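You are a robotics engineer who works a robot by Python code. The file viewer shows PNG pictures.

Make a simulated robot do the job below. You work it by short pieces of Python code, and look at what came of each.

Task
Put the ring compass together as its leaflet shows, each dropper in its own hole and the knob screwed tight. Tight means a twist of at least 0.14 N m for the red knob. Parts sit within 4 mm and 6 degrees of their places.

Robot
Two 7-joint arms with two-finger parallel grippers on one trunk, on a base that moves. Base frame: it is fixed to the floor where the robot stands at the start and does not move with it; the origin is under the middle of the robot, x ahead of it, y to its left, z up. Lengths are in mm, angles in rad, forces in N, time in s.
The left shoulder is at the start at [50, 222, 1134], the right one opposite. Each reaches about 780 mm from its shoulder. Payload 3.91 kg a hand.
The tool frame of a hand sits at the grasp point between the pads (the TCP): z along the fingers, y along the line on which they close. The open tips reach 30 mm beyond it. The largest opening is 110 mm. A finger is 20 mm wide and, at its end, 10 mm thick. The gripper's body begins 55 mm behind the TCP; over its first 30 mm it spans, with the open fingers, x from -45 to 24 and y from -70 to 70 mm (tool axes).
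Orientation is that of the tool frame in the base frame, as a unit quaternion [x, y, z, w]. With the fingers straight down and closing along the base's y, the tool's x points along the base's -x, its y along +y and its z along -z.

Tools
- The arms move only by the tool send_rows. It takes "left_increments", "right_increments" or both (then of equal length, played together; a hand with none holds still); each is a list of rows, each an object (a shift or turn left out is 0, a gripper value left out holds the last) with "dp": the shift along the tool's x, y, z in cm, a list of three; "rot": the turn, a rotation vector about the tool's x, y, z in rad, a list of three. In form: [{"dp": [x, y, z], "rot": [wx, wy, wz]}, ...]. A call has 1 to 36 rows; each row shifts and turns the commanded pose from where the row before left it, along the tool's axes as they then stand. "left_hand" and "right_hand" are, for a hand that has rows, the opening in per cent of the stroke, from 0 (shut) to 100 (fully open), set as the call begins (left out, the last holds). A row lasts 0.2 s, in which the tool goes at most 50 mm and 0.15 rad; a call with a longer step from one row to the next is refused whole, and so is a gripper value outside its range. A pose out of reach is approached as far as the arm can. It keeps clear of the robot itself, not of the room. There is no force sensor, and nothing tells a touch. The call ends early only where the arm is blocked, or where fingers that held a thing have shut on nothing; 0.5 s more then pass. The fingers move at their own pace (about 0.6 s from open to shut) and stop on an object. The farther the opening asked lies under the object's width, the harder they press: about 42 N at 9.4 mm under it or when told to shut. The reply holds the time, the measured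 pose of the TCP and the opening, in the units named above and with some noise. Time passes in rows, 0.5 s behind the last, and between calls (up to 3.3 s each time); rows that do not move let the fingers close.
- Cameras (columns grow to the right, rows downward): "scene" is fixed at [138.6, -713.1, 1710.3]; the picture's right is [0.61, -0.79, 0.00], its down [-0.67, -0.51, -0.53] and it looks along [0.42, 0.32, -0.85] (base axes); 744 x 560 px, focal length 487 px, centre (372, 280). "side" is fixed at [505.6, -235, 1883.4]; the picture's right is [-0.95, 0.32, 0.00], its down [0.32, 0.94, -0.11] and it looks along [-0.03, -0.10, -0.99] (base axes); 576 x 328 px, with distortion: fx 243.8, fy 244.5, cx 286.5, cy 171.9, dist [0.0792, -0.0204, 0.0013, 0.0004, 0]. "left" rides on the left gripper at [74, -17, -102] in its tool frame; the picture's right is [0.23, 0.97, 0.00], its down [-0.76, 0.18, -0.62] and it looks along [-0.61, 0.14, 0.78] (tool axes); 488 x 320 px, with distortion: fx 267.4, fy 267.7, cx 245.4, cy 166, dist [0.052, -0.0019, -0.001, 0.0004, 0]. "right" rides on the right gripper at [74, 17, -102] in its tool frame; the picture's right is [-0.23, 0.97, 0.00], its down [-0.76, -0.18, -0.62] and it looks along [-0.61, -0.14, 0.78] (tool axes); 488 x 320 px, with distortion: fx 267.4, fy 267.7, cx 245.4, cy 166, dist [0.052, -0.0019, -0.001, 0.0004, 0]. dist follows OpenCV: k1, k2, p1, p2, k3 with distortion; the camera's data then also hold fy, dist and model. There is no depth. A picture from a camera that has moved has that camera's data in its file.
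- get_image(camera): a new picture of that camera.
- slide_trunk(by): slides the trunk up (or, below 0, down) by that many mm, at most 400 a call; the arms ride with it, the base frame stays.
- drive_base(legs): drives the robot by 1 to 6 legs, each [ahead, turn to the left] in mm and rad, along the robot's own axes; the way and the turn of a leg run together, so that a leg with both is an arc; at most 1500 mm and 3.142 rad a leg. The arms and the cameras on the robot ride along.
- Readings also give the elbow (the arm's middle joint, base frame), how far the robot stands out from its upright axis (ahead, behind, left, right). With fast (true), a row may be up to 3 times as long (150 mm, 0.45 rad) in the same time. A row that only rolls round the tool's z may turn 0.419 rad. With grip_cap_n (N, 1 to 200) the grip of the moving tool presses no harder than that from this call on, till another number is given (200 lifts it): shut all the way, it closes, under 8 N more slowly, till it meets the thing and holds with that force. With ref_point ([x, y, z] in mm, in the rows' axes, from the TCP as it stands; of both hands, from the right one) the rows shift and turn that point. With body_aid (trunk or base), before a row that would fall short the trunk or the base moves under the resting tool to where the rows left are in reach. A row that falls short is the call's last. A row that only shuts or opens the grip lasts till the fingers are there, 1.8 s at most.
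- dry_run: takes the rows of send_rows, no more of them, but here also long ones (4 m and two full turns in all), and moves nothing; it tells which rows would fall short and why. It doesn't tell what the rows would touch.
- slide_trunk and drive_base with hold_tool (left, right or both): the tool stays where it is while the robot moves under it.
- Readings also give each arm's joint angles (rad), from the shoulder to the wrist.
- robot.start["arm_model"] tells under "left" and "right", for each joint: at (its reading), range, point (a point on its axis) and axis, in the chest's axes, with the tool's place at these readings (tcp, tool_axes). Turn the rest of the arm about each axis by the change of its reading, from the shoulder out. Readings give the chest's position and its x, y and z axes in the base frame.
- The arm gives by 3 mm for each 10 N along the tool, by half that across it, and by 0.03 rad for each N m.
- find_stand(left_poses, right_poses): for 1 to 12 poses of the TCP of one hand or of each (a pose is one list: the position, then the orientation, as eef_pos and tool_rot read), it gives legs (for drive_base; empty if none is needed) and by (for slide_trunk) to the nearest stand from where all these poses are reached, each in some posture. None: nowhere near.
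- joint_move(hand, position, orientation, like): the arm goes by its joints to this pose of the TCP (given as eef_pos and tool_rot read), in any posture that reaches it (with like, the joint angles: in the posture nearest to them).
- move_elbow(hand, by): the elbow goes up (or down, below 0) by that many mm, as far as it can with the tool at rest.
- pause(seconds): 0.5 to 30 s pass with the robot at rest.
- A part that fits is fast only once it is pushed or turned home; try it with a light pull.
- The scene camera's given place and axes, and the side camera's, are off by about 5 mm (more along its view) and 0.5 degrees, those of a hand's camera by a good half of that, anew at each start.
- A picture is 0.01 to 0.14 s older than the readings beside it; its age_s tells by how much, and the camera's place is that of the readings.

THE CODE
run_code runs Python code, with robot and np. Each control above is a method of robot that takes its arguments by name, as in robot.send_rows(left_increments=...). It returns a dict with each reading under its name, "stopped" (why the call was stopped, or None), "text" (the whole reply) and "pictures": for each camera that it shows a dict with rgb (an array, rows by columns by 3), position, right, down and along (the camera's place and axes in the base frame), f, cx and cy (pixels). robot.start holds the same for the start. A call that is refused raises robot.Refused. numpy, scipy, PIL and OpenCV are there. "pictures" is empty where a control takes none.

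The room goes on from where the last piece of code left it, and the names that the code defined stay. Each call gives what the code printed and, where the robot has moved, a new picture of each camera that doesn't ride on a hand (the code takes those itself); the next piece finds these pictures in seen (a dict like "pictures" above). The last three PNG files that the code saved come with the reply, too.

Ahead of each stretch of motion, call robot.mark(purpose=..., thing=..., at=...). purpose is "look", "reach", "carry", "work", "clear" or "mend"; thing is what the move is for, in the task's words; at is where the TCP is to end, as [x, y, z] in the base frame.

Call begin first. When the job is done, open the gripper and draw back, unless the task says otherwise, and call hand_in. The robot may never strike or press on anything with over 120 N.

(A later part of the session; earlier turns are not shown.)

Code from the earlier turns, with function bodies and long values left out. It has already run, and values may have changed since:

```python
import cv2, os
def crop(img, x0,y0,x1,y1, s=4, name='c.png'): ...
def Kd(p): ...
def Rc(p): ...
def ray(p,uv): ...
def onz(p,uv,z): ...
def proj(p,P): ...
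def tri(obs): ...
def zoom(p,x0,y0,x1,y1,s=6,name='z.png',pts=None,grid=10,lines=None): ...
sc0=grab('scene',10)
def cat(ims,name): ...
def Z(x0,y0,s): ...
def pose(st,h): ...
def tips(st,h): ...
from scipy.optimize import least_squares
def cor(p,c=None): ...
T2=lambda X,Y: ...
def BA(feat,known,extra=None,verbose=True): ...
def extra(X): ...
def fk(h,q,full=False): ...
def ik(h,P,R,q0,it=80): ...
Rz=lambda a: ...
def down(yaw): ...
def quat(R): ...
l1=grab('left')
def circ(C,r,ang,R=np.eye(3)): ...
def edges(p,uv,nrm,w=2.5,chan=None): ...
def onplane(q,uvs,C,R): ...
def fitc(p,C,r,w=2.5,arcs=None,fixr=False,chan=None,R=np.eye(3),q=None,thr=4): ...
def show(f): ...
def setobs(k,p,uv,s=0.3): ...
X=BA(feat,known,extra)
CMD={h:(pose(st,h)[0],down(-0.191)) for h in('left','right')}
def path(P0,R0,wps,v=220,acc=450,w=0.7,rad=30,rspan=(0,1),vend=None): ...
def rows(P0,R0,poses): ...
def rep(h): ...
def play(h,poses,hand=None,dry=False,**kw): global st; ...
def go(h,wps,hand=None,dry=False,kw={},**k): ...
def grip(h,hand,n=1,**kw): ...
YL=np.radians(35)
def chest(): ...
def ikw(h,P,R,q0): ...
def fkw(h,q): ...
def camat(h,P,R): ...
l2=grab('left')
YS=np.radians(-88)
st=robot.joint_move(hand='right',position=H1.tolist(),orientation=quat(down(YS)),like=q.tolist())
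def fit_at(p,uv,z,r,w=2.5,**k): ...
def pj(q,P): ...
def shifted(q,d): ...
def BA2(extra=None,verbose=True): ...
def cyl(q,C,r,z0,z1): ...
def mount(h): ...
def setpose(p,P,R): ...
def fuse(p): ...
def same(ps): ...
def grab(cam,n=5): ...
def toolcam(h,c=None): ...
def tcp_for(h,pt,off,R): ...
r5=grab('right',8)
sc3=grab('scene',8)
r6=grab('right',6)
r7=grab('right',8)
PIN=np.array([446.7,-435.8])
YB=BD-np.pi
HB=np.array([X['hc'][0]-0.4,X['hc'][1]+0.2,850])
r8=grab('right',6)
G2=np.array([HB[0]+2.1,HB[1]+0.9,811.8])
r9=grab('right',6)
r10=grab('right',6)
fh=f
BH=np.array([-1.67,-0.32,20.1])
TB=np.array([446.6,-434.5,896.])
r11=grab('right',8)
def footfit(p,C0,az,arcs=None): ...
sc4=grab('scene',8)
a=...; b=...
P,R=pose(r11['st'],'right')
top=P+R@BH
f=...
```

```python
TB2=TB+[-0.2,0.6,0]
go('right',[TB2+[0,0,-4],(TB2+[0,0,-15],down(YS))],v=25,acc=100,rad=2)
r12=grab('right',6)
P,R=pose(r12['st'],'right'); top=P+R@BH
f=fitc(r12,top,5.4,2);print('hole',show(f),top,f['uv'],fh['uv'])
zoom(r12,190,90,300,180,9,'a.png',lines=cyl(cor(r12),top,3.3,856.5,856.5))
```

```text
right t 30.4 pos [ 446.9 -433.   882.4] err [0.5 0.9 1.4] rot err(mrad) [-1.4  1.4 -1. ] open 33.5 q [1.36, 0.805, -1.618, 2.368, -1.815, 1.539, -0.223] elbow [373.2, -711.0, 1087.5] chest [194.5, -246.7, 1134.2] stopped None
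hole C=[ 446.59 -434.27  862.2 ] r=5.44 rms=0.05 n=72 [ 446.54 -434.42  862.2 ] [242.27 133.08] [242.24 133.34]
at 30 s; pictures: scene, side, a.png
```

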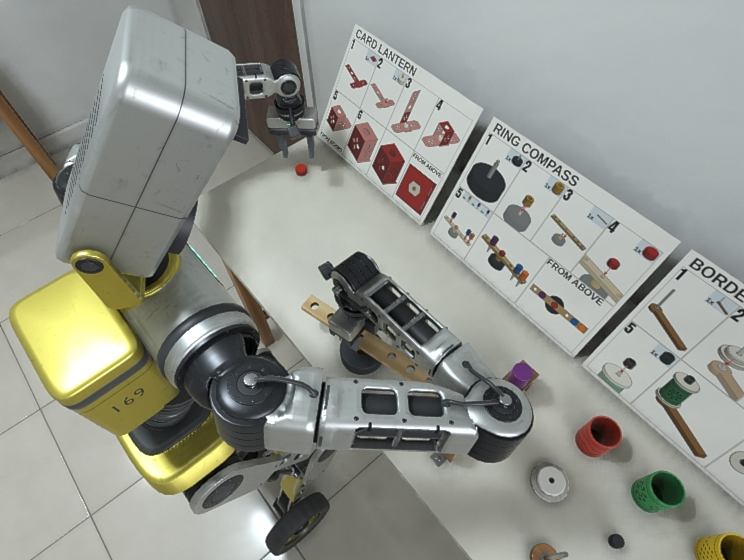

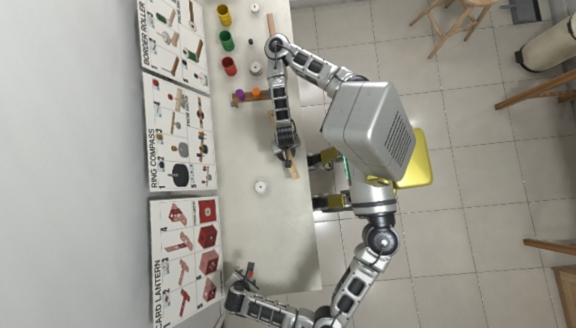

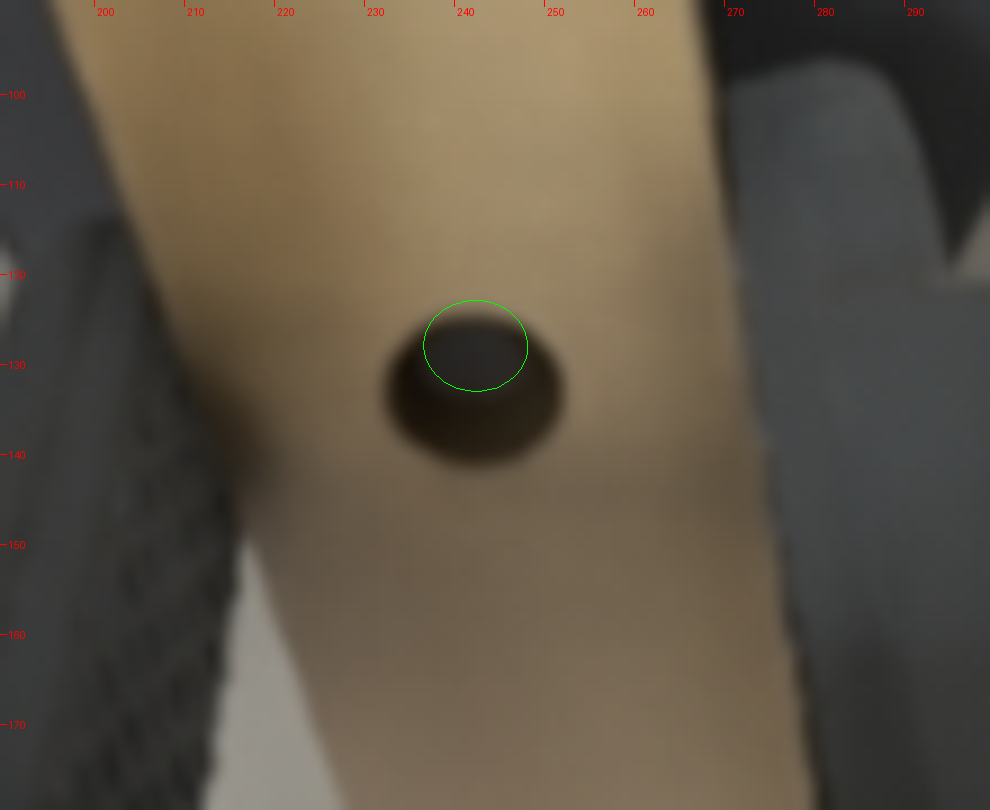

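```python
TB3=np.array([TB2[0],TB2[1]-0.5,862.8])
go('right',[[TB3[0],TB3[1],878],(TB3,down(YS))],v=25,acc=100,rad=1)
r13=grab('right',8)
P,R=pose(r13['st'],'right'); top=P+R@BH; print(top)
zoom(r13,190,90,300,180,9,'a.png',lines=cyl(cor(r13),top,3.3,856.5,856.5))
```

```text
right t 31.6 pos [ 447.1 -435.2  867.6] err [ 0.7 -0.8  4.8] rot err(mrad) [-2.9  2.8 -1. ] open 33.5 q [1.326, 0.808, -1.642, 2.354, -1.862, 1.518, -0.237] elbow [372.2, -712.0, 1078.5] chest [194.1, -246.5, 1134.3] stopped None
[ 446.64 -436.67  847.84]
at 32 s; pictures: scene, side, a.png
```

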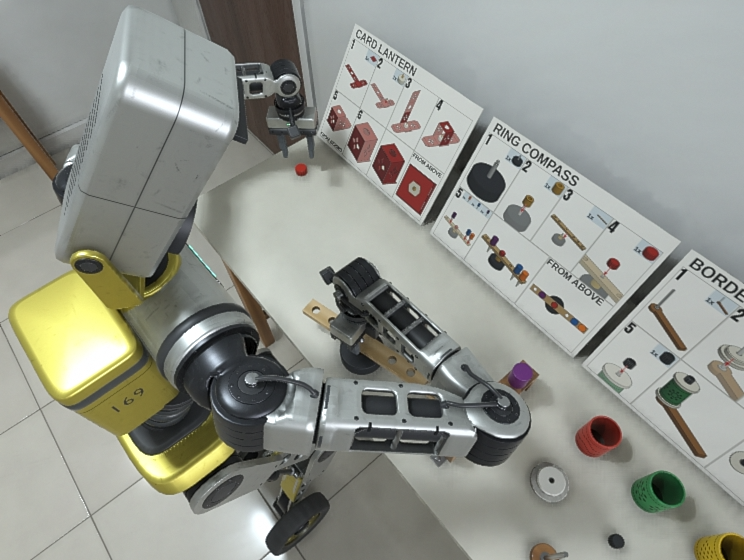

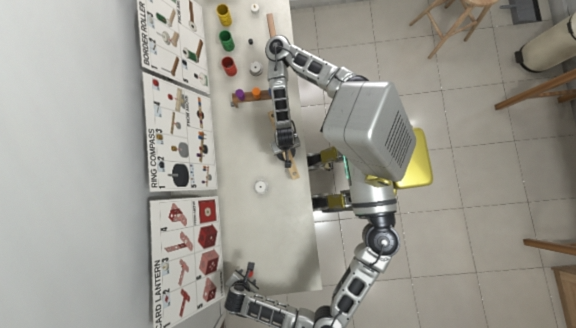

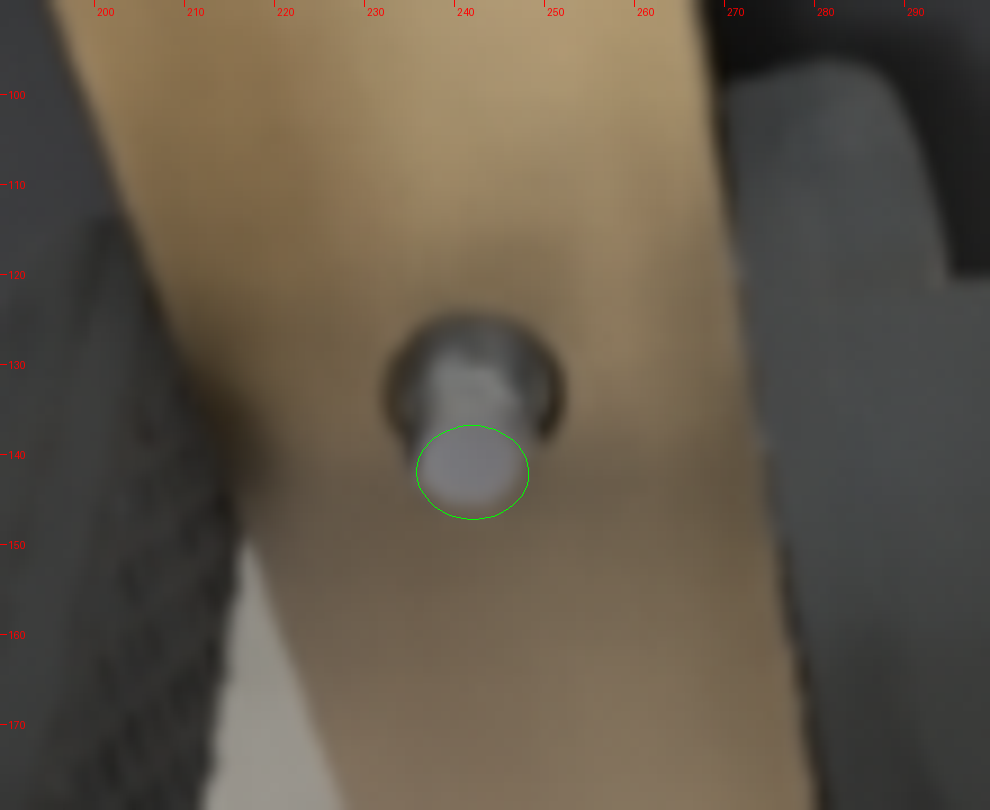

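```python
YD=np.radians(-62)
HO=np.array([X['orange'][0]-0.4,X['orange'][1],942.])
ps=path(*CMD['right'],[[TB3[0],TB3[1],950],[HO[0]-8,HO[1]+45,958],(HO,down(YD))],v=190,rad=45,rspan=(0.2,0.95))
play('right',ps,dry=True)
robot.mark(purpose='clear',thing='wooden bar',at=HO.tolist())
grip('right',50,n=1)
r14=grab('right',6)
play('right',ps)
r15=grab('right',6); sc5=grab('scene',8); sd5=grab('side',6); l3=grab('left',8)
zoom(r14,110,0,380,220,3,'a.png');zoom(sc5,290,270,470,430,6,'b.png');zoom(r15,0,0,488,260,2,'c.png')
```

```text
12 every row is in reach
right t 32.2 pos [ 447.1 -434.3  861.5] err [ 0.7  0.1 -1.3] rot err(mrad) [-2.9  2.8 -1. ] open 54.5 q [1.316, 0.806, -1.653, 2.349, -1.88, 1.511, -0.236] elbow [371.0, -711.9, 1076.0] chest [194.5, -246.6, 1133.9] stopped None
right t 35.1 pos [ 485.1 -698.6  942. ] err [-1.74  0.39  0.  ] rot err(mrad) [2.7 0.7 2.6] open 54.5 q [1.405, 1.426, -1.396, 1.943, -1.587, 1.59, -1.74] elbow [205.2, -770.4, 1125.9] chest [194.7, -246.7, 1134.1] stopped None
at 35 s; pictures: scene, side, a.png, b.png, c.png
```

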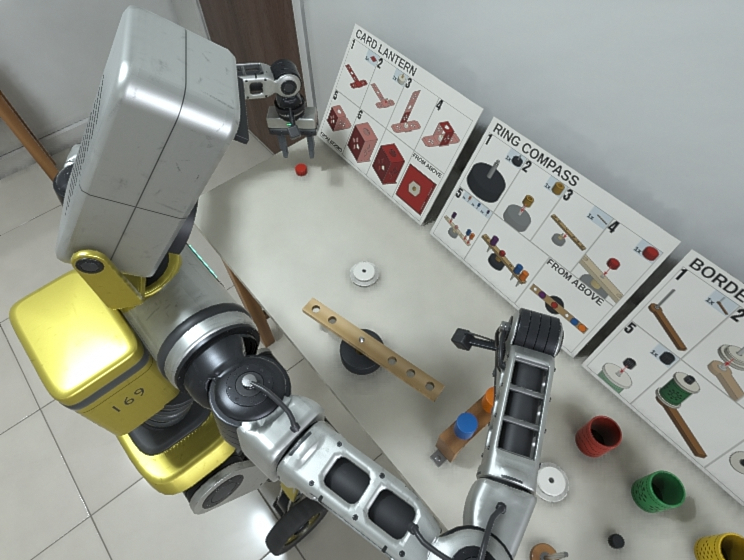

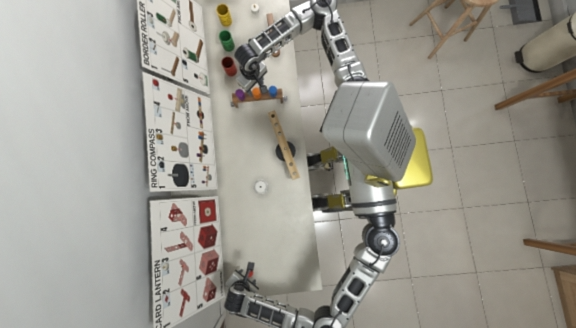

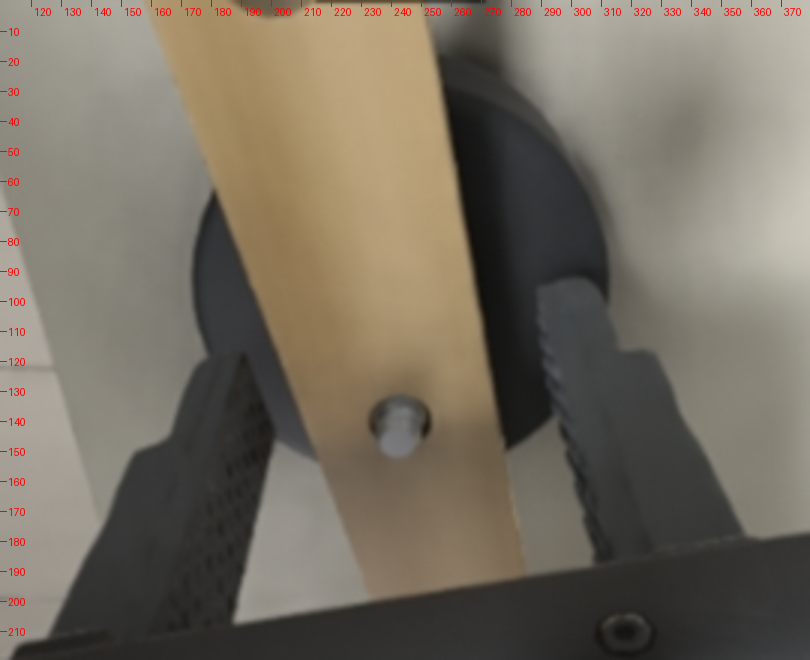

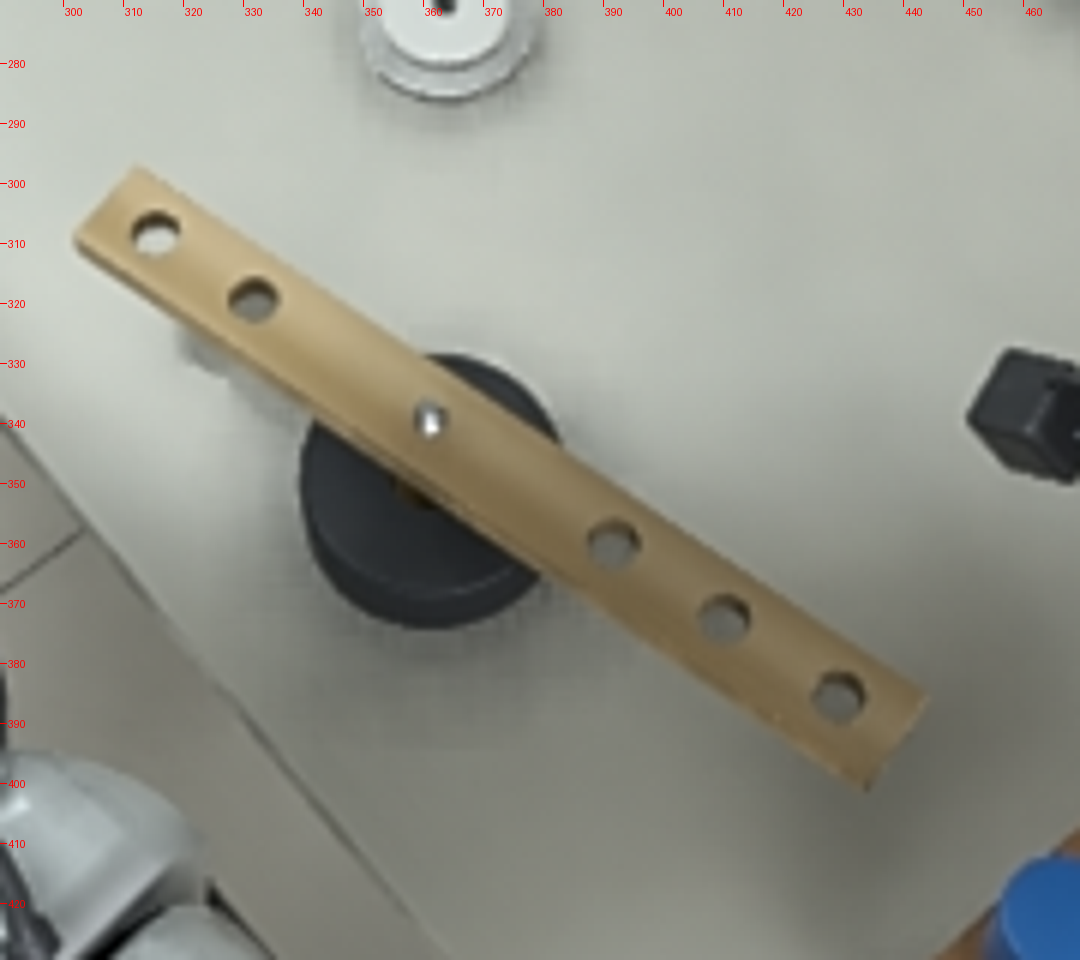

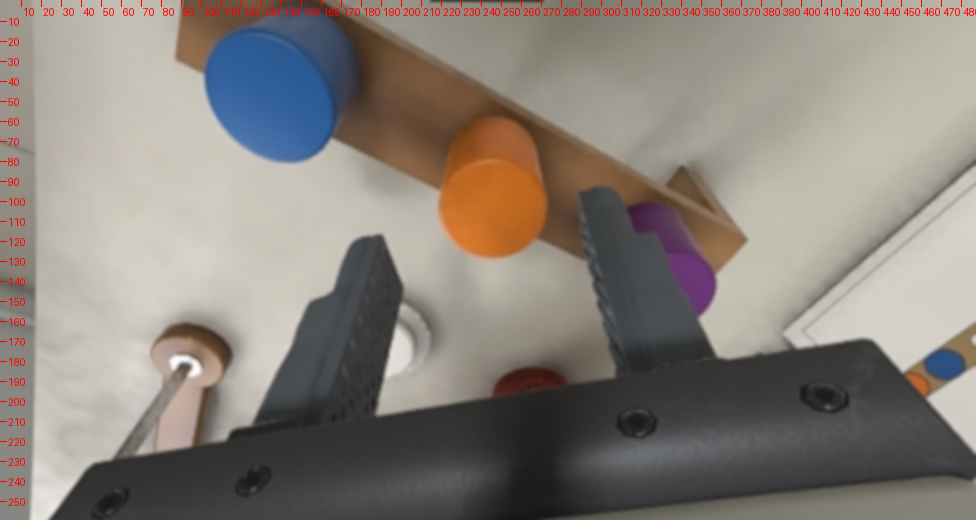

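```python
SH={'h1':114,'h2':72,'h3':-72,'h4':-114,'h5':-156}
def barfit(sc,sd,yaw0,C=None,tilt0=0.0):
    C=np.array([*PIN,847.5]) if C is None else C
    x=np.array([*C,yaw0,tilt0])
    pts=lambda x:np.array([x[:3]-s*np.array([np.cos(x[3])*np.cos(x[4]),np.sin(x[3])*np.cos(x[4]),-np.sin(x[4])]) for s in SH.values()])
    for it in range(2):
        obs=[(cor(p),np.array([fitc(p,c,8.1,w)['uv'] for c in pts(x)])) for p,w in((sc,2),(sd,1.0))]
        s=least_squares(lambda x:np.concatenate([(proj(q,pts(x))-uv).ravel()*w for (q,uv),w in zip(obs,(1,.6))]),x,x_scale=[1,1,1,.01,.01]); x=s.x
    print('bar centre',x[:3],'yaw',np.degrees(x[3]).round(1),'long end down by',np.degrees(x[4]).round(1),'res',np.abs(s.fun).max().round(2)); return dict(zip(SH,pts(x))),x
Hs,xb=barfit(sc5,sd5,YS)
from scipy.spatial import ConvexHull
def sil(q,x):
    a=np.linspace(0,2*np.pi,72,endpoint=False); uv=np.r_[proj(q,circ([x[0],x[1],x[2]],x[4],a)),proj(q,circ([x[0],x[1],x[3]],x[4],a))]
    return ConvexHull(uv)
def redcont(p,c,w):
    x0,y0=int(c[0]-w),int(c[1]-w); s=cv2.resize(p['f32'][y0:y0+2*w,x0:x0+2*w].astype(np.float32),None,fx=6,fy=6,interpolation=cv2.INTER_CUBIC)
    m=((s[:,:,0]-s[:,:,1])/(s[:,:,0]+s[:,:,1]+10)>0.2).astype(np.uint8)
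    cs=max(cv2.findContours(m,cv2.RETR_EXTERNAL,cv2.CHAIN_APPROX_NONE)[0],key=len)[:,0]
    return ((cs+0.5)/6-0.5+[x0,y0])[::6]
vs=[(p,redcont(p,proj(cor(p),X['knob'])[0],w)) for p,w in((l3,35),(l1,22),(sc0,14))]
def rs(x):
    r=[]
    for p,c in vs:
        h=sil(cor(p),x); r.append((c@h.equations[:,:2].T+h.equations[:,2]).max(1))
    return np.concatenate(r)
s=least_squares(rs,[761,13,780,794,15]);print(s.x,np.abs(s.fun).mean())
for h in(12,14,16):
    s=least_squares(lambda y:rs([y[0],y[1],780,780+h,y[2]])[:len(vs[0][1])],[761,13,15]);print(h,s.x,np.abs(s.fun).mean())
rep('left')
cat([zoom(p,int(c[:,0].mean()-w),int(c[:,1].mean()-w),int(c[:,0].mean()+w),int(c[:,1].mean()+w),200/w,None,pts=c) for (p,c),w in zip(vs,(35,20,10))],'a.png')
```

```text
bar centre [ 446.35 -436.39  848.65] yaw -88.6 long end down by 1.0 res 0.48
[760.4   14.01 778.46 790.14  15.77] 0.35245401007365457
12 [760.    13.42  15.61] 0.31695997609856724
14 [759.65  13.01  15.27] 0.40601971640087303
16 [759.3   12.59  14.94] 0.5520820168143455
left t 35.1 pos [760.4  11.6 867.2] err [ 0.9 -1.9 -0.8] rot err(mrad) [ 0.7  4.4 -3.4] open 55.1 q [1.403, 0.949, -1.567, 1.344, 1.506, -1.421, 1.199] elbow [513.5, 151.9, 1100.1] chest [194.7, -246.7, 1134.1] stopped None
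at 35 s; pictures: a.png
```

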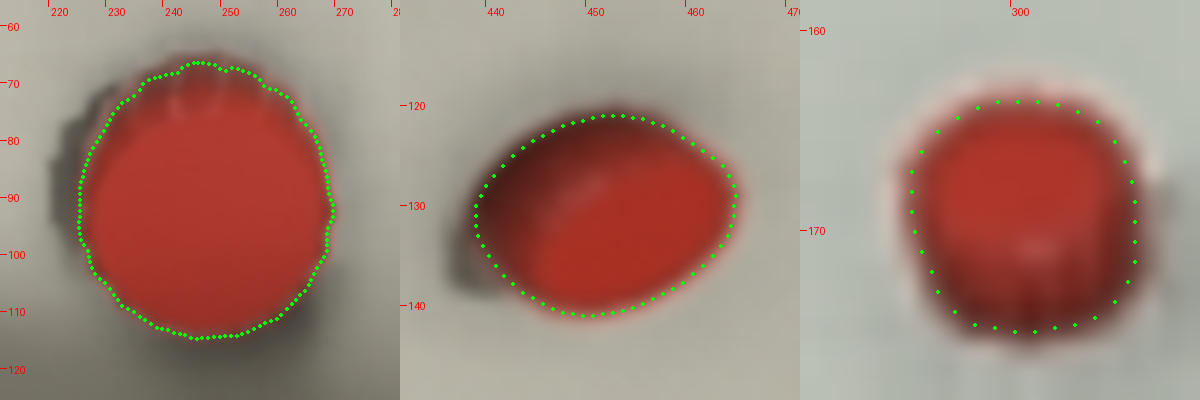

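```python
same([l2,l3])
GK=np.array([759.5-1.4,13.5+1.5,814.1])
robot.mark(purpose='reach',thing='red knob',at=[759.7,13,813.3])
go('left',[(GK,down(YL))],v=110,acc=300)
l4=grab('left',8)
def silfit(p,x,n=72,w=2.5,keep=None):
    q=cor(p); h=sil(q,x); V_=h.points[h.vertices]; c=V_.mean(0)
    ang=np.linspace(0,2*np.pi,n,endpoint=False); d=np.c_[np.cos(ang),np.sin(ang)]
    if keep is not None: d=d[keep(d)]
    den=d@h.equations[:,:2].T; t=np.where(den>1e-6,-(h.equations[:,:2]@c+h.equations[:,2])/np.maximum(den,1e-6),1e9).min(1)
    e,sg=edges(p,c+d*t[:,None],d,w); return e[sg>4]
x=np.array([759.7,13,779.5,793.5,15.5])
for it in range(2):
    vs=[(p,silfit(p,x)) for p in(l4,l3,l1)]
    s=least_squares(rs,x,loss='cauchy',f_scale=.4);x=s.x;print(s.x,np.abs(s.fun).mean())
P,R=pose(l4['st'],'left');print(R.T@([x[0],x[1],x[2]]-P))
zoom(l4,160,70,330,200,7,'a.png',pts=vs[0][1])
```

```text
left t 36.6 pos [759.   16.1 814.8] err [0.9 1.1 0.7] rot err(mrad) [ 0.7  4.4 -3.4] open 55.1 q [1.297, 0.922, -1.576, 1.283, 1.475, -1.312, 1.173] elbow [512.1, 147.5, 1082.2] chest [194.6, -246.7, 1134.1] stopped None
[760.34  13.41 776.38 791.52  15.7 ] 0.5317927427807022
[760.32  13.4  776.39 791.53  15.68] 0.5299458700050096
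[ 0.4  -3.4  38.42]
at 37 s; pictures: scene, side, a.png
```

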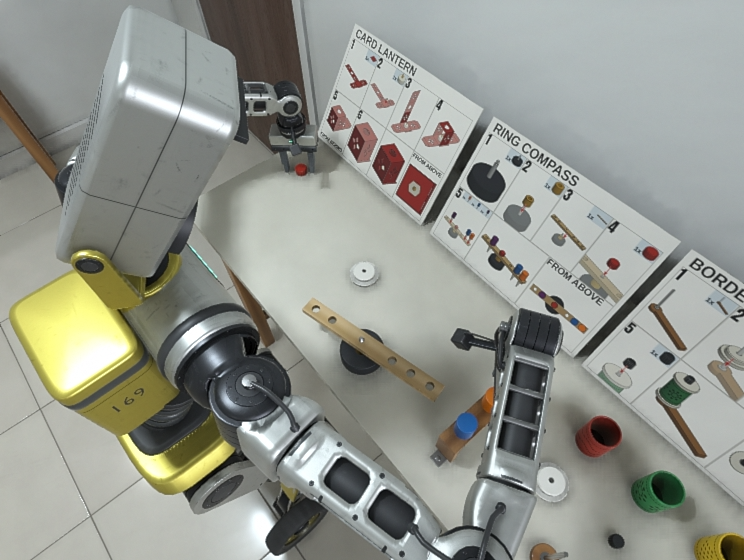

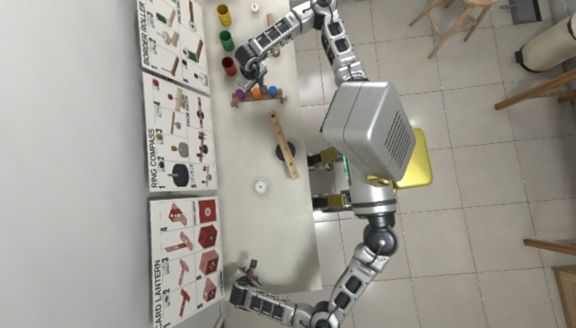

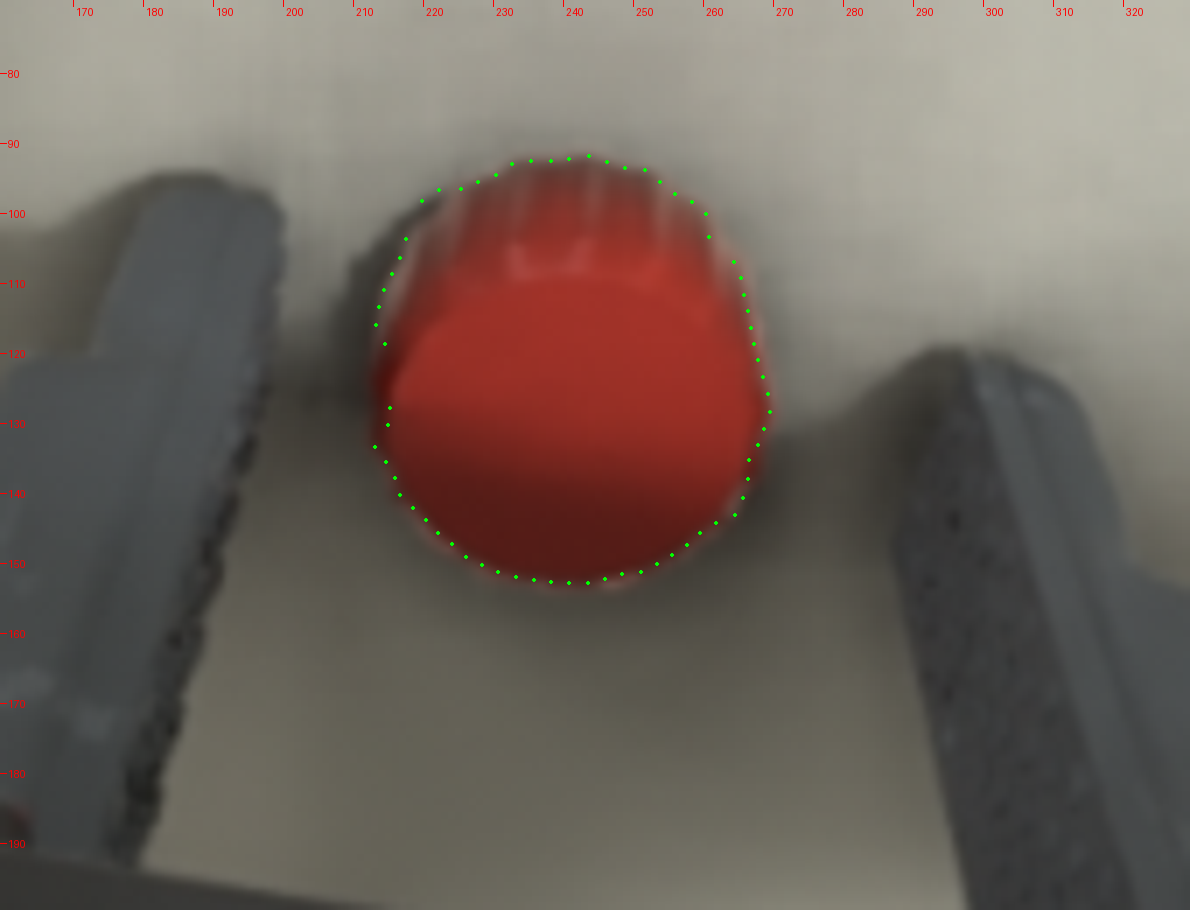

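```python
GK2=GK+[0.9,-2.6,-2.0]
play('left',[(GK2,down(YL))])
l5=grab('left',6)
grip('left',0,n=3,grip_cap_n=35)
l6=grab('left',8); same([l5,l6])
for it in range(2):
    vs=[(p,silfit(p,x)) for p in(l5,l4,l3,l1)]
    s=least_squares(rs,x,loss='cauchy',f_scale=.4);x=s.x;print(s.x,np.abs(s.fun).mean())
P,R=pose(l6['st'],'left');print(P,R.T@([x[0],x[1],x[2]]-P))
vs=[(l6,silfit(l6,[P[0],P[1],779,794,15.5],w=4,keep=lambda d:np.abs(d[:,1])>0.6))]
for zt in(777,778,779,780):
    s=least_squares(lambda y:rs([y[0],y[1],zt,zt+y[2],15.5]),[P[0],P[1],15],loss='cauchy',f_scale=.4);print(zt,s.x,R.T@([s.x[0],s.x[1],zt]-P))
zoom(l6,160,70,330,200,7,'a.png',pts=vs[0][1])
```

```text
left t 37.0 pos [759.5  11.8 812.7] err [ 0.5 -0.6  0.6] rot err(mrad) [ 0.7  4.4 -3.4] open 55.1 q [1.293, 0.911, -1.576, 1.274, 1.473, -1.309, 1.176] elbow [515.4, 144.2, 1078.8] chest [194.8, -246.8, 1134.1] stopped None
left t 38.6 pos [759.5  11.9 812.8] err [ 0.5 -0.5  0.7] rot err(mrad) [ 1.3  2.5 -3.4] open 30.4 q [1.293, 0.911, -1.576, 1.274, 1.473, -1.309, 1.176] elbow [515.4, 144.2, 1078.8] chest [194.6, -246.7, 1134.1] stopped None
[760.36  13.33 776.07 791.37  15.68] 0.5897230910903717
[760.33  13.3  776.12 791.44  15.67] 0.5635963158812378
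[759.61  12.32 812.7 ] [-1.19  0.31 36.58]
777 [759.41  12.74  15.96] [-0.11  0.39 35.7 ]
778 [759.13  12.4   15.55] [ 0.32  0.27 34.7 ]
779 [758.85  12.06  15.13] [ 0.74  0.15 33.7 ]
780 [758.57  11.72  14.72] [ 1.17  0.03 32.7 ]
at 39 s; pictures: scene, side, a.png
```

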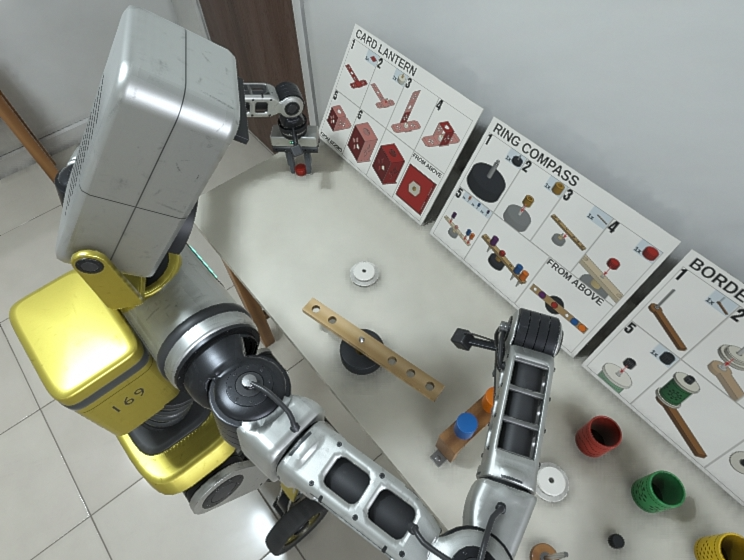

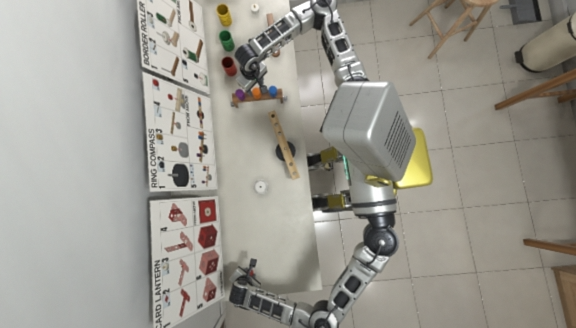

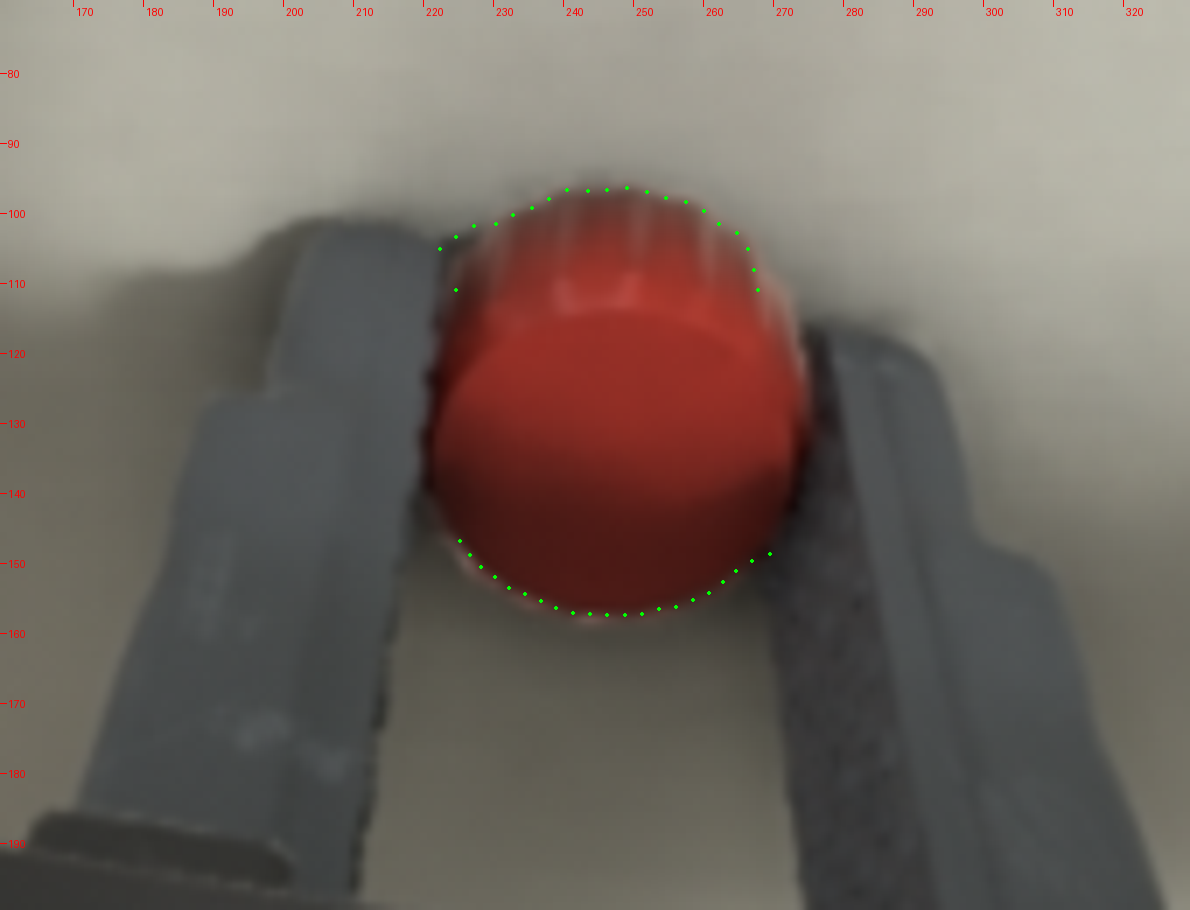

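```python
KN=np.array([0.5,0.2,34.0])
HK=np.array([*(PIN+18*np.array([0.574,0.819])),915.])
for y in(40,50,60,70):
    Rk=down(np.radians(y)); ps=path(*CMD['left'],[[GK2[0]-3,GK2[1]-4,900],[HK[0]+40,HK[1]+57,935],(HK,Rk)],v=210,rad=60,rspan=(.15,.9))
    q=np.array(st['left_joint angles'])
    for P_,R_2 in ps+[(np.array([*PIN,890]),Rk)]: q,e=ikw('left',P_,R_2,q)
    print(y,q,round(e,4),fkw('left',q)[2][3])
    tail=[(np.array([*PIN,890.]),down(np.radians(y)-0.4*i)) for i in range(15)]
    play('left',ps+tail,dry=True)
```

```text
40 [ 1.41 -0.19 -1.63  1.62  1.42 -1.55  2.71] 0.0 [ 551.23 -166.68 1087.73]
32 every row is in reach
50 [ 1.41 -0.19 -1.62  1.62  1.41 -1.56  2.88] 0.0 [ 551.13 -166.61 1086.99]
32 every row is in reach
60 [ 1.2  -0.2  -1.46  1.62  1.21 -1.76  3.  ] 0.0 [ 535.64 -165.33 1031.53]
32 every row is in reach
70 [ 0.91 -0.26 -1.24  1.62  0.88 -2.01  3.  ] 0.0251 [ 491.09 -174.36  965.61]
32 left hand would fall short: row 18, 19 (row 18: the arm would meet the robot's body; short by 24.0 mm and 0.0 rad; another posture of the arm reaches the last pose; with body_aid the robot looks for a place from which the rows are in reach)
at 39 s; pictures: scene, side
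```

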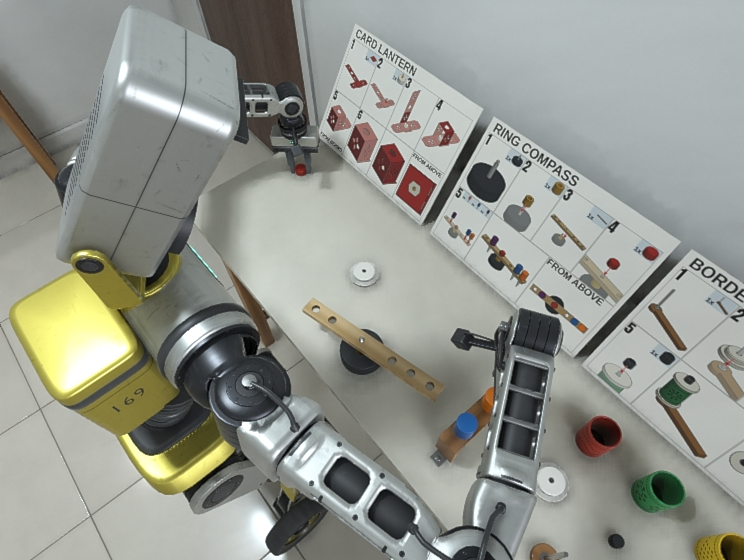

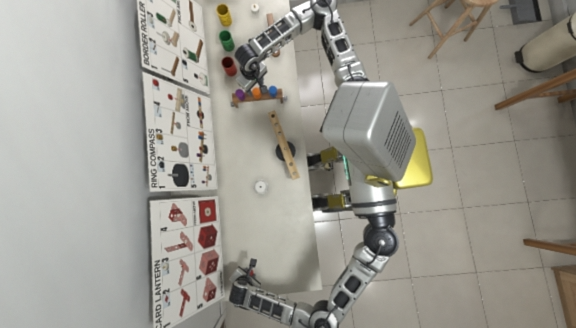

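```python
robot.mark(purpose='carry',thing='red knob',at=[*PIN,890])
go('left',[[GK2[0]-3,GK2[1]-4,900],[HK[0]+40,HK[1]+57,935],(HK,down(YL))],v=210,rad=60)
l7=grab('left',8); sc6=grab('scene',6)
q=cor(l7)
zoom(l7,0,0,488,260,2.7,'a.png',lines=cyl(q,PIN,3.3,856.3,856.3)+cyl(q,PIN,44.5,780,809)+sum([cyl(q,c,8.2,c[2],c[2]) for c in Hs.values()],[]),grid=20)
zoom(l7,190,50,300,170,8,'b.png')
```

```text
left t 42.4 pos [ 458.2 -422.8  916.7] err [ 1.17 -1.74  1.7 ] rot err(mrad) [ 0.   0.  -3.4] open 30.4 q [1.48, -0.136, -1.58, 1.672, 1.482, -1.585, 2.609] elbow [558.7, -150.6, 1104.2] chest [194.2, -246.3, 1130.8] stopped None
at 42 s; pictures: scene, side, a.png, b.png
```

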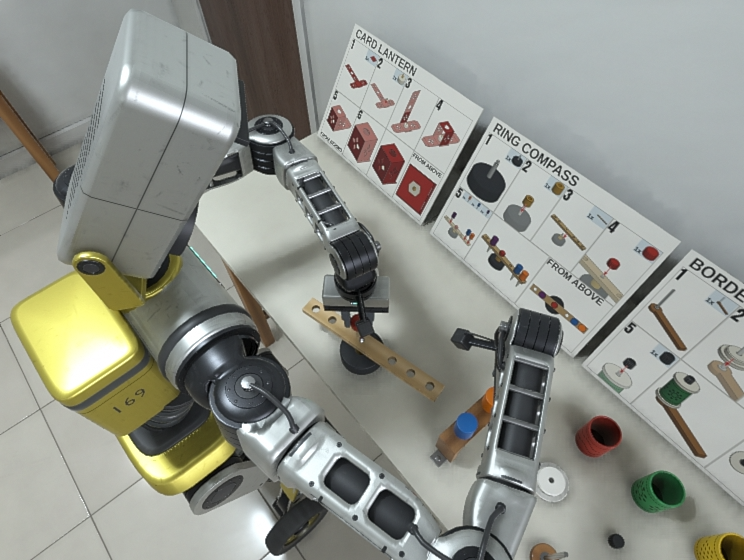

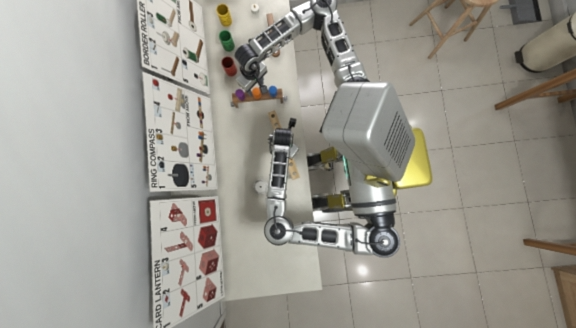

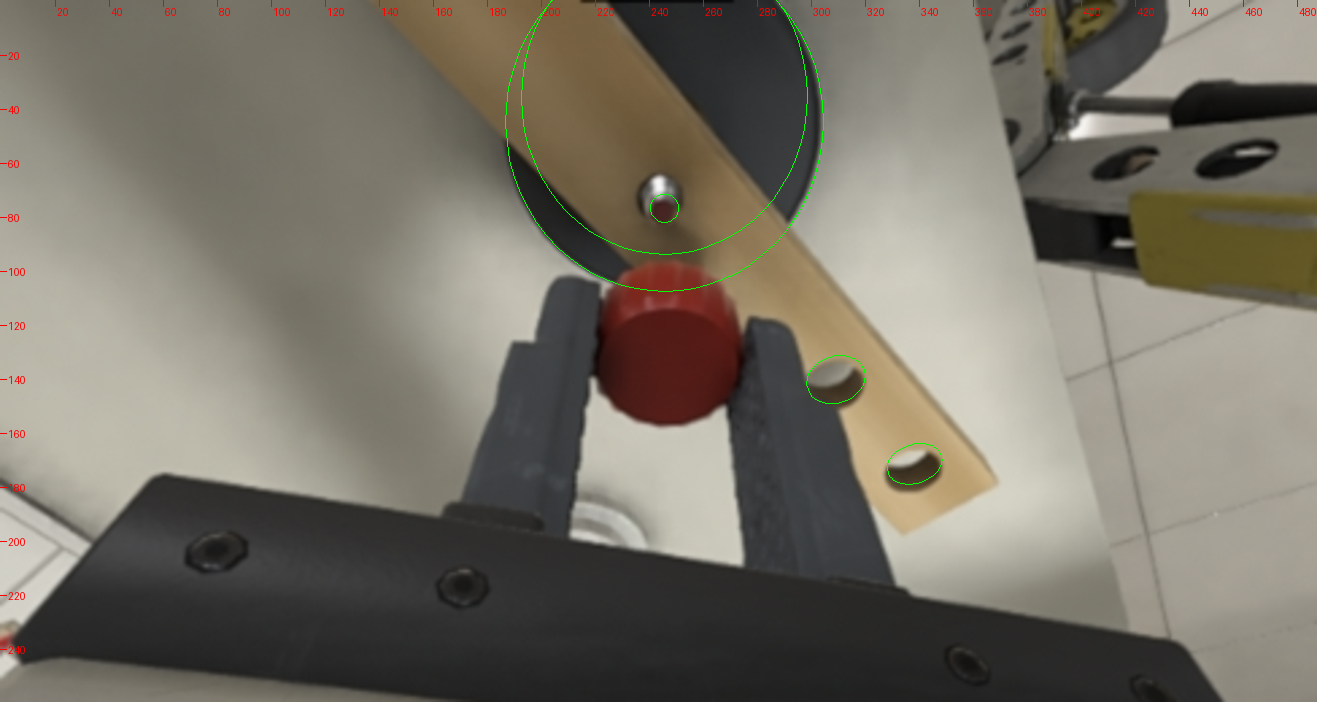

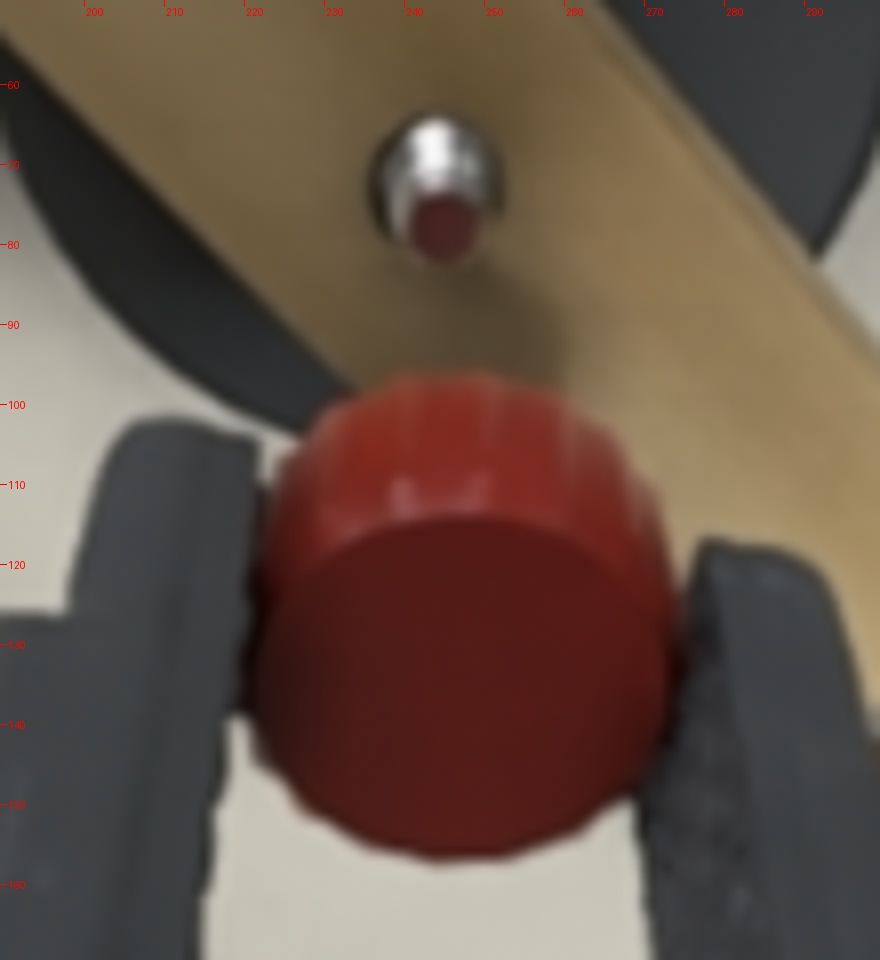

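```python
P,R=pose(l7['st'],'left');print(P, l7['raw'][1]-R@mount('left')[0])
uvp=Z(190,50,8)(443,226)
for z in(855,856,857):print(z,onz(cor(l7),uvp,z))
f=fitc(l7,[*PIN,848],5.4,2,arcs=[(90,180),(260,350)],chan=[.6,.6,.6],fixr=True);print('bar hole',show(f))
for k in('h1','h2'):
    g=fitc(l7,Hs[k],8.2,3);print(k,show(g),np.linalg.norm(g['C']-f['C']))
print([round(np.linalg.norm(X[k]-X['hc']),2) for k in SH])
a=fitc(l7,[*PIN,809],44.5,2.5,arcs=[(55,105),(265,335)],chan=[.6,.6,.6]);print('foot',show(a))
for zt in(17,18,19):
    kt=fitc(l7,P+R@[0.5,0.2,zt],14,2,arcs=[(120,310)]);print(show(kt),R.T@(kt['C']-P))
vs=[(l7,silfit(l7,[P[0],P[1],P[2]-34,P[2]-19,15.5],w=3,keep=lambda d:np.abs(d[:,1])>0.6))]
for zt in(33,34,35):
    s=least_squares(lambda y:rs([y[0],y[1],P[2]-zt,P[2]-zt+y[2],15.5]),[P[0],P[1],15],loss='cauchy',f_scale=.4);print(zt,s.x,R.T@([s.x[0],s.x[1],P[2]-zt]-P))
```

```text
[ 458.01 -422.45  916.34] [ 457.28 -421.08  914.89]
855 [ 447.81 -435.26  855.  ]
856 [ 447.56 -435.54  856.  ]
857 [ 447.31 -435.82  857.  ]
bar hole C=[ 447.03 -436.57  848.  ] r=5.40 rms=0.17 n=34
h1 C=[ 445.27 -319.94  850.68] r=8.55 rms=0.13 n=67 116.67382931265963
h2 C=[ 445.21 -364.4   849.93] r=7.34 rms=0.22 n=53 72.21780819984708
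[np.float64(113.87), np.float64(71.84), np.float64(72.1), np.float64(114.21), np.float64(156.23)]
foot C=[ 448.75 -437.64  809.  ] r=42.28 rms=0.04 n=4
C=[ 457.66 -422.32  899.34] r=14.16 rms=0.06 n=29 [ 0.21  0.31 17.  ]
C=[ 458.07 -421.85  898.34] r=14.26 rms=0.06 n=29 [-0.4   0.45 18.  ]
C=[ 458.51 -421.36  897.34] r=14.39 rms=0.06 n=29 [-1.04  0.6  19.  ]
33 [ 457.14 -423.2    15.13] [ 1.13 -0.13 33.  ]
34 [ 457.43 -422.87   15.56] [ 0.71 -0.02 34.  ]
35 [ 457.71 -422.54   15.99] [ 0.29  0.08 35.  ]
at 42 s; pictures: none, as the robot has not moved
```

```python
KN=np.array([0.3,0.2,33.7])
TK=np.array([HK[0]-10.1,HK[1]-13.7,893.])
go('left',[[TK[0],TK[1],900],(TK,down(YL))],v=50,acc=150,rad=6)
l8=grab('left',8)
P,R=pose(l8['st'],'left');print(P, l8['raw'][1]-R@mount('left')[0],'knob',P+R@KN)
for p in(l7,l8):
    g=fitc(p,Hs['h1']+[1,2,0],8.2,2,arcs=[(-20,160)],fixr=True,chan=[.6,.6,.6]);print('h1',show(g))
    a=fitc(p,[*PIN,809],44.5,2.5,arcs=[(-55,-5),(125,200)] if p is l8 else [(-40,10),(95,150)],chan=[.6,.6,.6],fixr=True);print('foot',show(a))
q=cor(l8)
zoom(l8,100,0,400,230,4.2,'a.png',lines=sum([cyl(q,c,8.2,c[2],c[2]) for c in Hs.values()],[]),pts=np.r_[a['e'],g['e']],grid=20)
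```

```text
left t 43.6 pos [ 449.3 -435.4  894.2] err [ 2.37 -0.64  1.2 ] rot err(mrad) [ 1.3  2.5 -3.4] open 30.4 q [1.44, -0.187, -1.621, 1.623, 1.443, -1.552, 2.615] elbow [550.3, -163.9, 1093.2] chest [194.3, -246.3, 1130.8] stopped None
[ 448.99 -435.15  894.2 ] [ 447.82 -434.07  894.27] knob [ 448.55 -435.17  860.5 ]
h1 C=[ 445.37 -319.42  850.68] r=8.20 rms=0.13 n=36
foot C=[ 447.05 -436.3   809.  ] r=44.50 rms=0.02 n=18
h1 C=[ 445.64 -319.06  850.68] r=8.20 rms=0.13 n=36
foot C=[ 447.22 -436.62  809.  ] r=44.50 rms=0.08 n=20
at 44 s; pictures: scene, side, a.png
```

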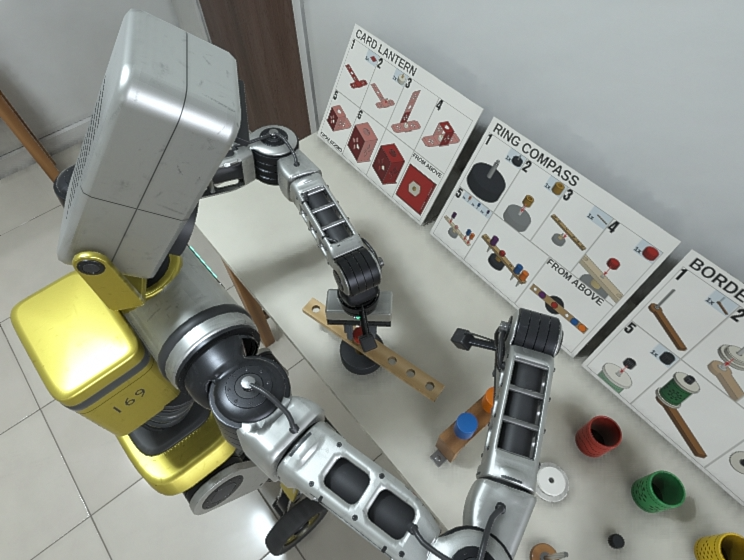

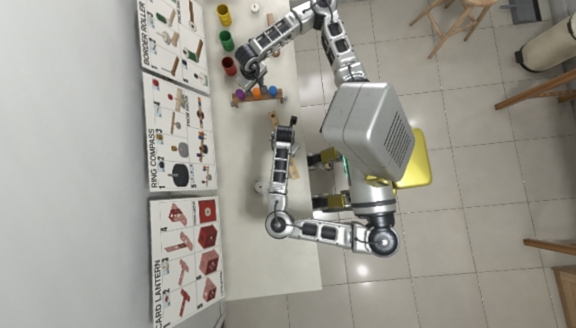

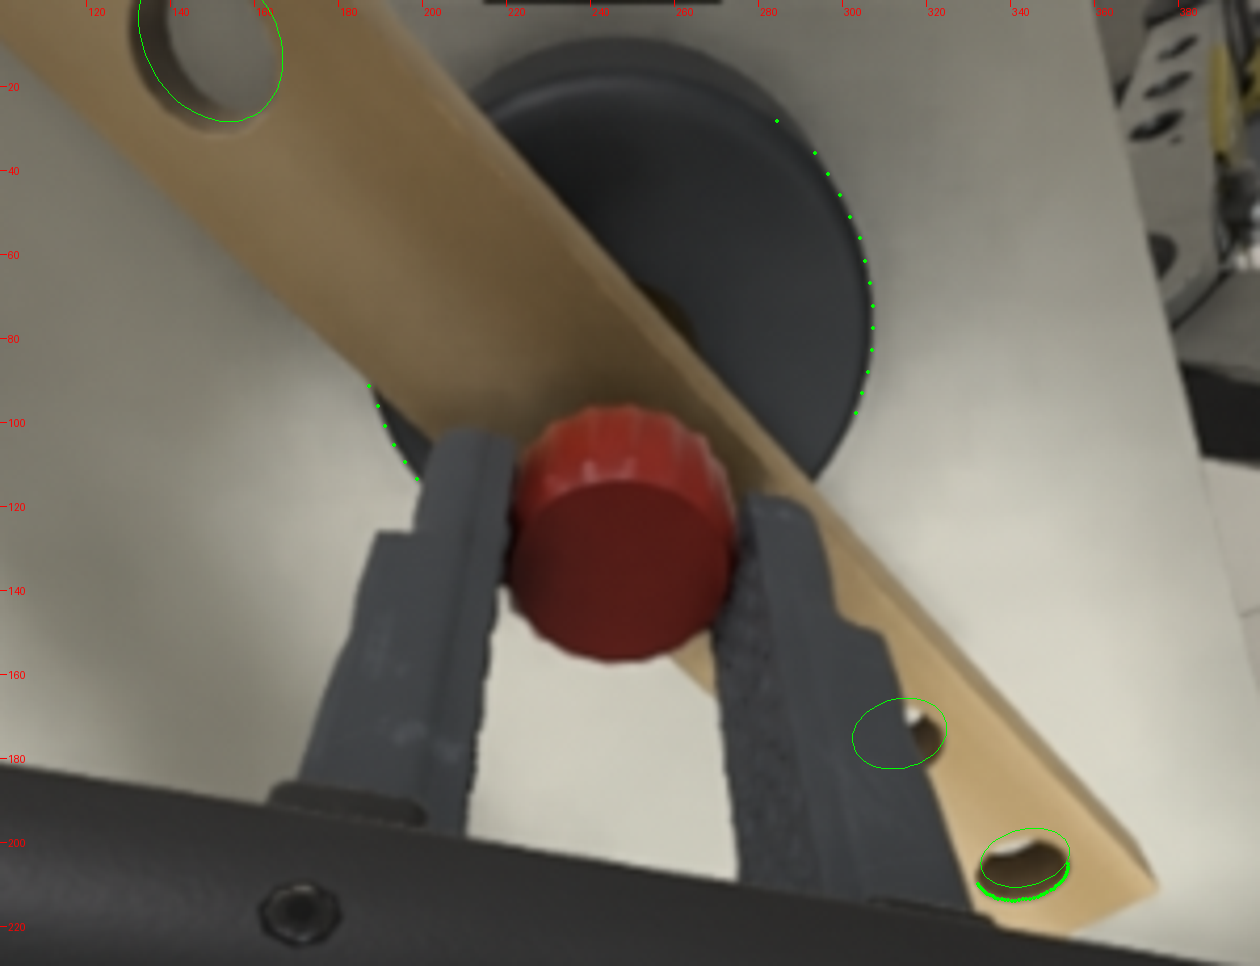

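```python
TK2=np.array([TK[0]-1.0,TK[1]-0.8,885.0])
go('left',[[TK2[0],TK2[1],891],(TK2,down(YL))],v=12,acc=60,rad=1)
l9=grab('left',8)
def kinfo(p):
    P,R=pose(p['st'],'left'); kt=fitc(p,P+R@[0.3,0.2,17.5],14.2,2.5,R=R,arcs=[(-90,90)])
    print('tcp',P,'cam-derived',p['raw'][1]-R@mount('left')[0],'knob top in tool',R.T@(kt['C']-P),round(kt['r'],2),kt['uv'])
kinfo(l8);kinfo(l9)
a=fitc(l9,[*PIN,809],44.5,2.5,arcs=[(-55,-5),(125,200)],chan=[.6,.6,.6],fixr=True);print('foot',show(a))
zoom(l9,100,0,400,230,3.5,'a.png',grid=20)
```

```text
left t 44.9 pos [ 448.3 -434.3  888.1] err [2.37 1.26 3.1 ] rot err(mrad) [-0.6  1.9 -3.4] open 30.4 q [1.428, -0.188, -1.632, 1.62, 1.429, -1.543, 2.615] elbow [552.5, -165.0, 1086.5] chest [194.2, -246.0, 1130.9] stopped None
tcp [ 448.99 -435.15  894.2 ] cam-derived [ 447.82 -434.07  894.27] knob top in tool [-1.38  0.51 17.5 ] 15.35 [246.68 139.08]
tcp [ 448.14 -434.09  888.17] cam-derived [ 447.56 -433.21  888.51] knob top in tool [-1.67  0.53 17.5 ] 15.48 [246.6  139.52]
foot C=[ 446.77 -435.65  809.  ] r=44.50 rms=0.06 n=20
at 45 s; pictures: scene, side, a.png
```

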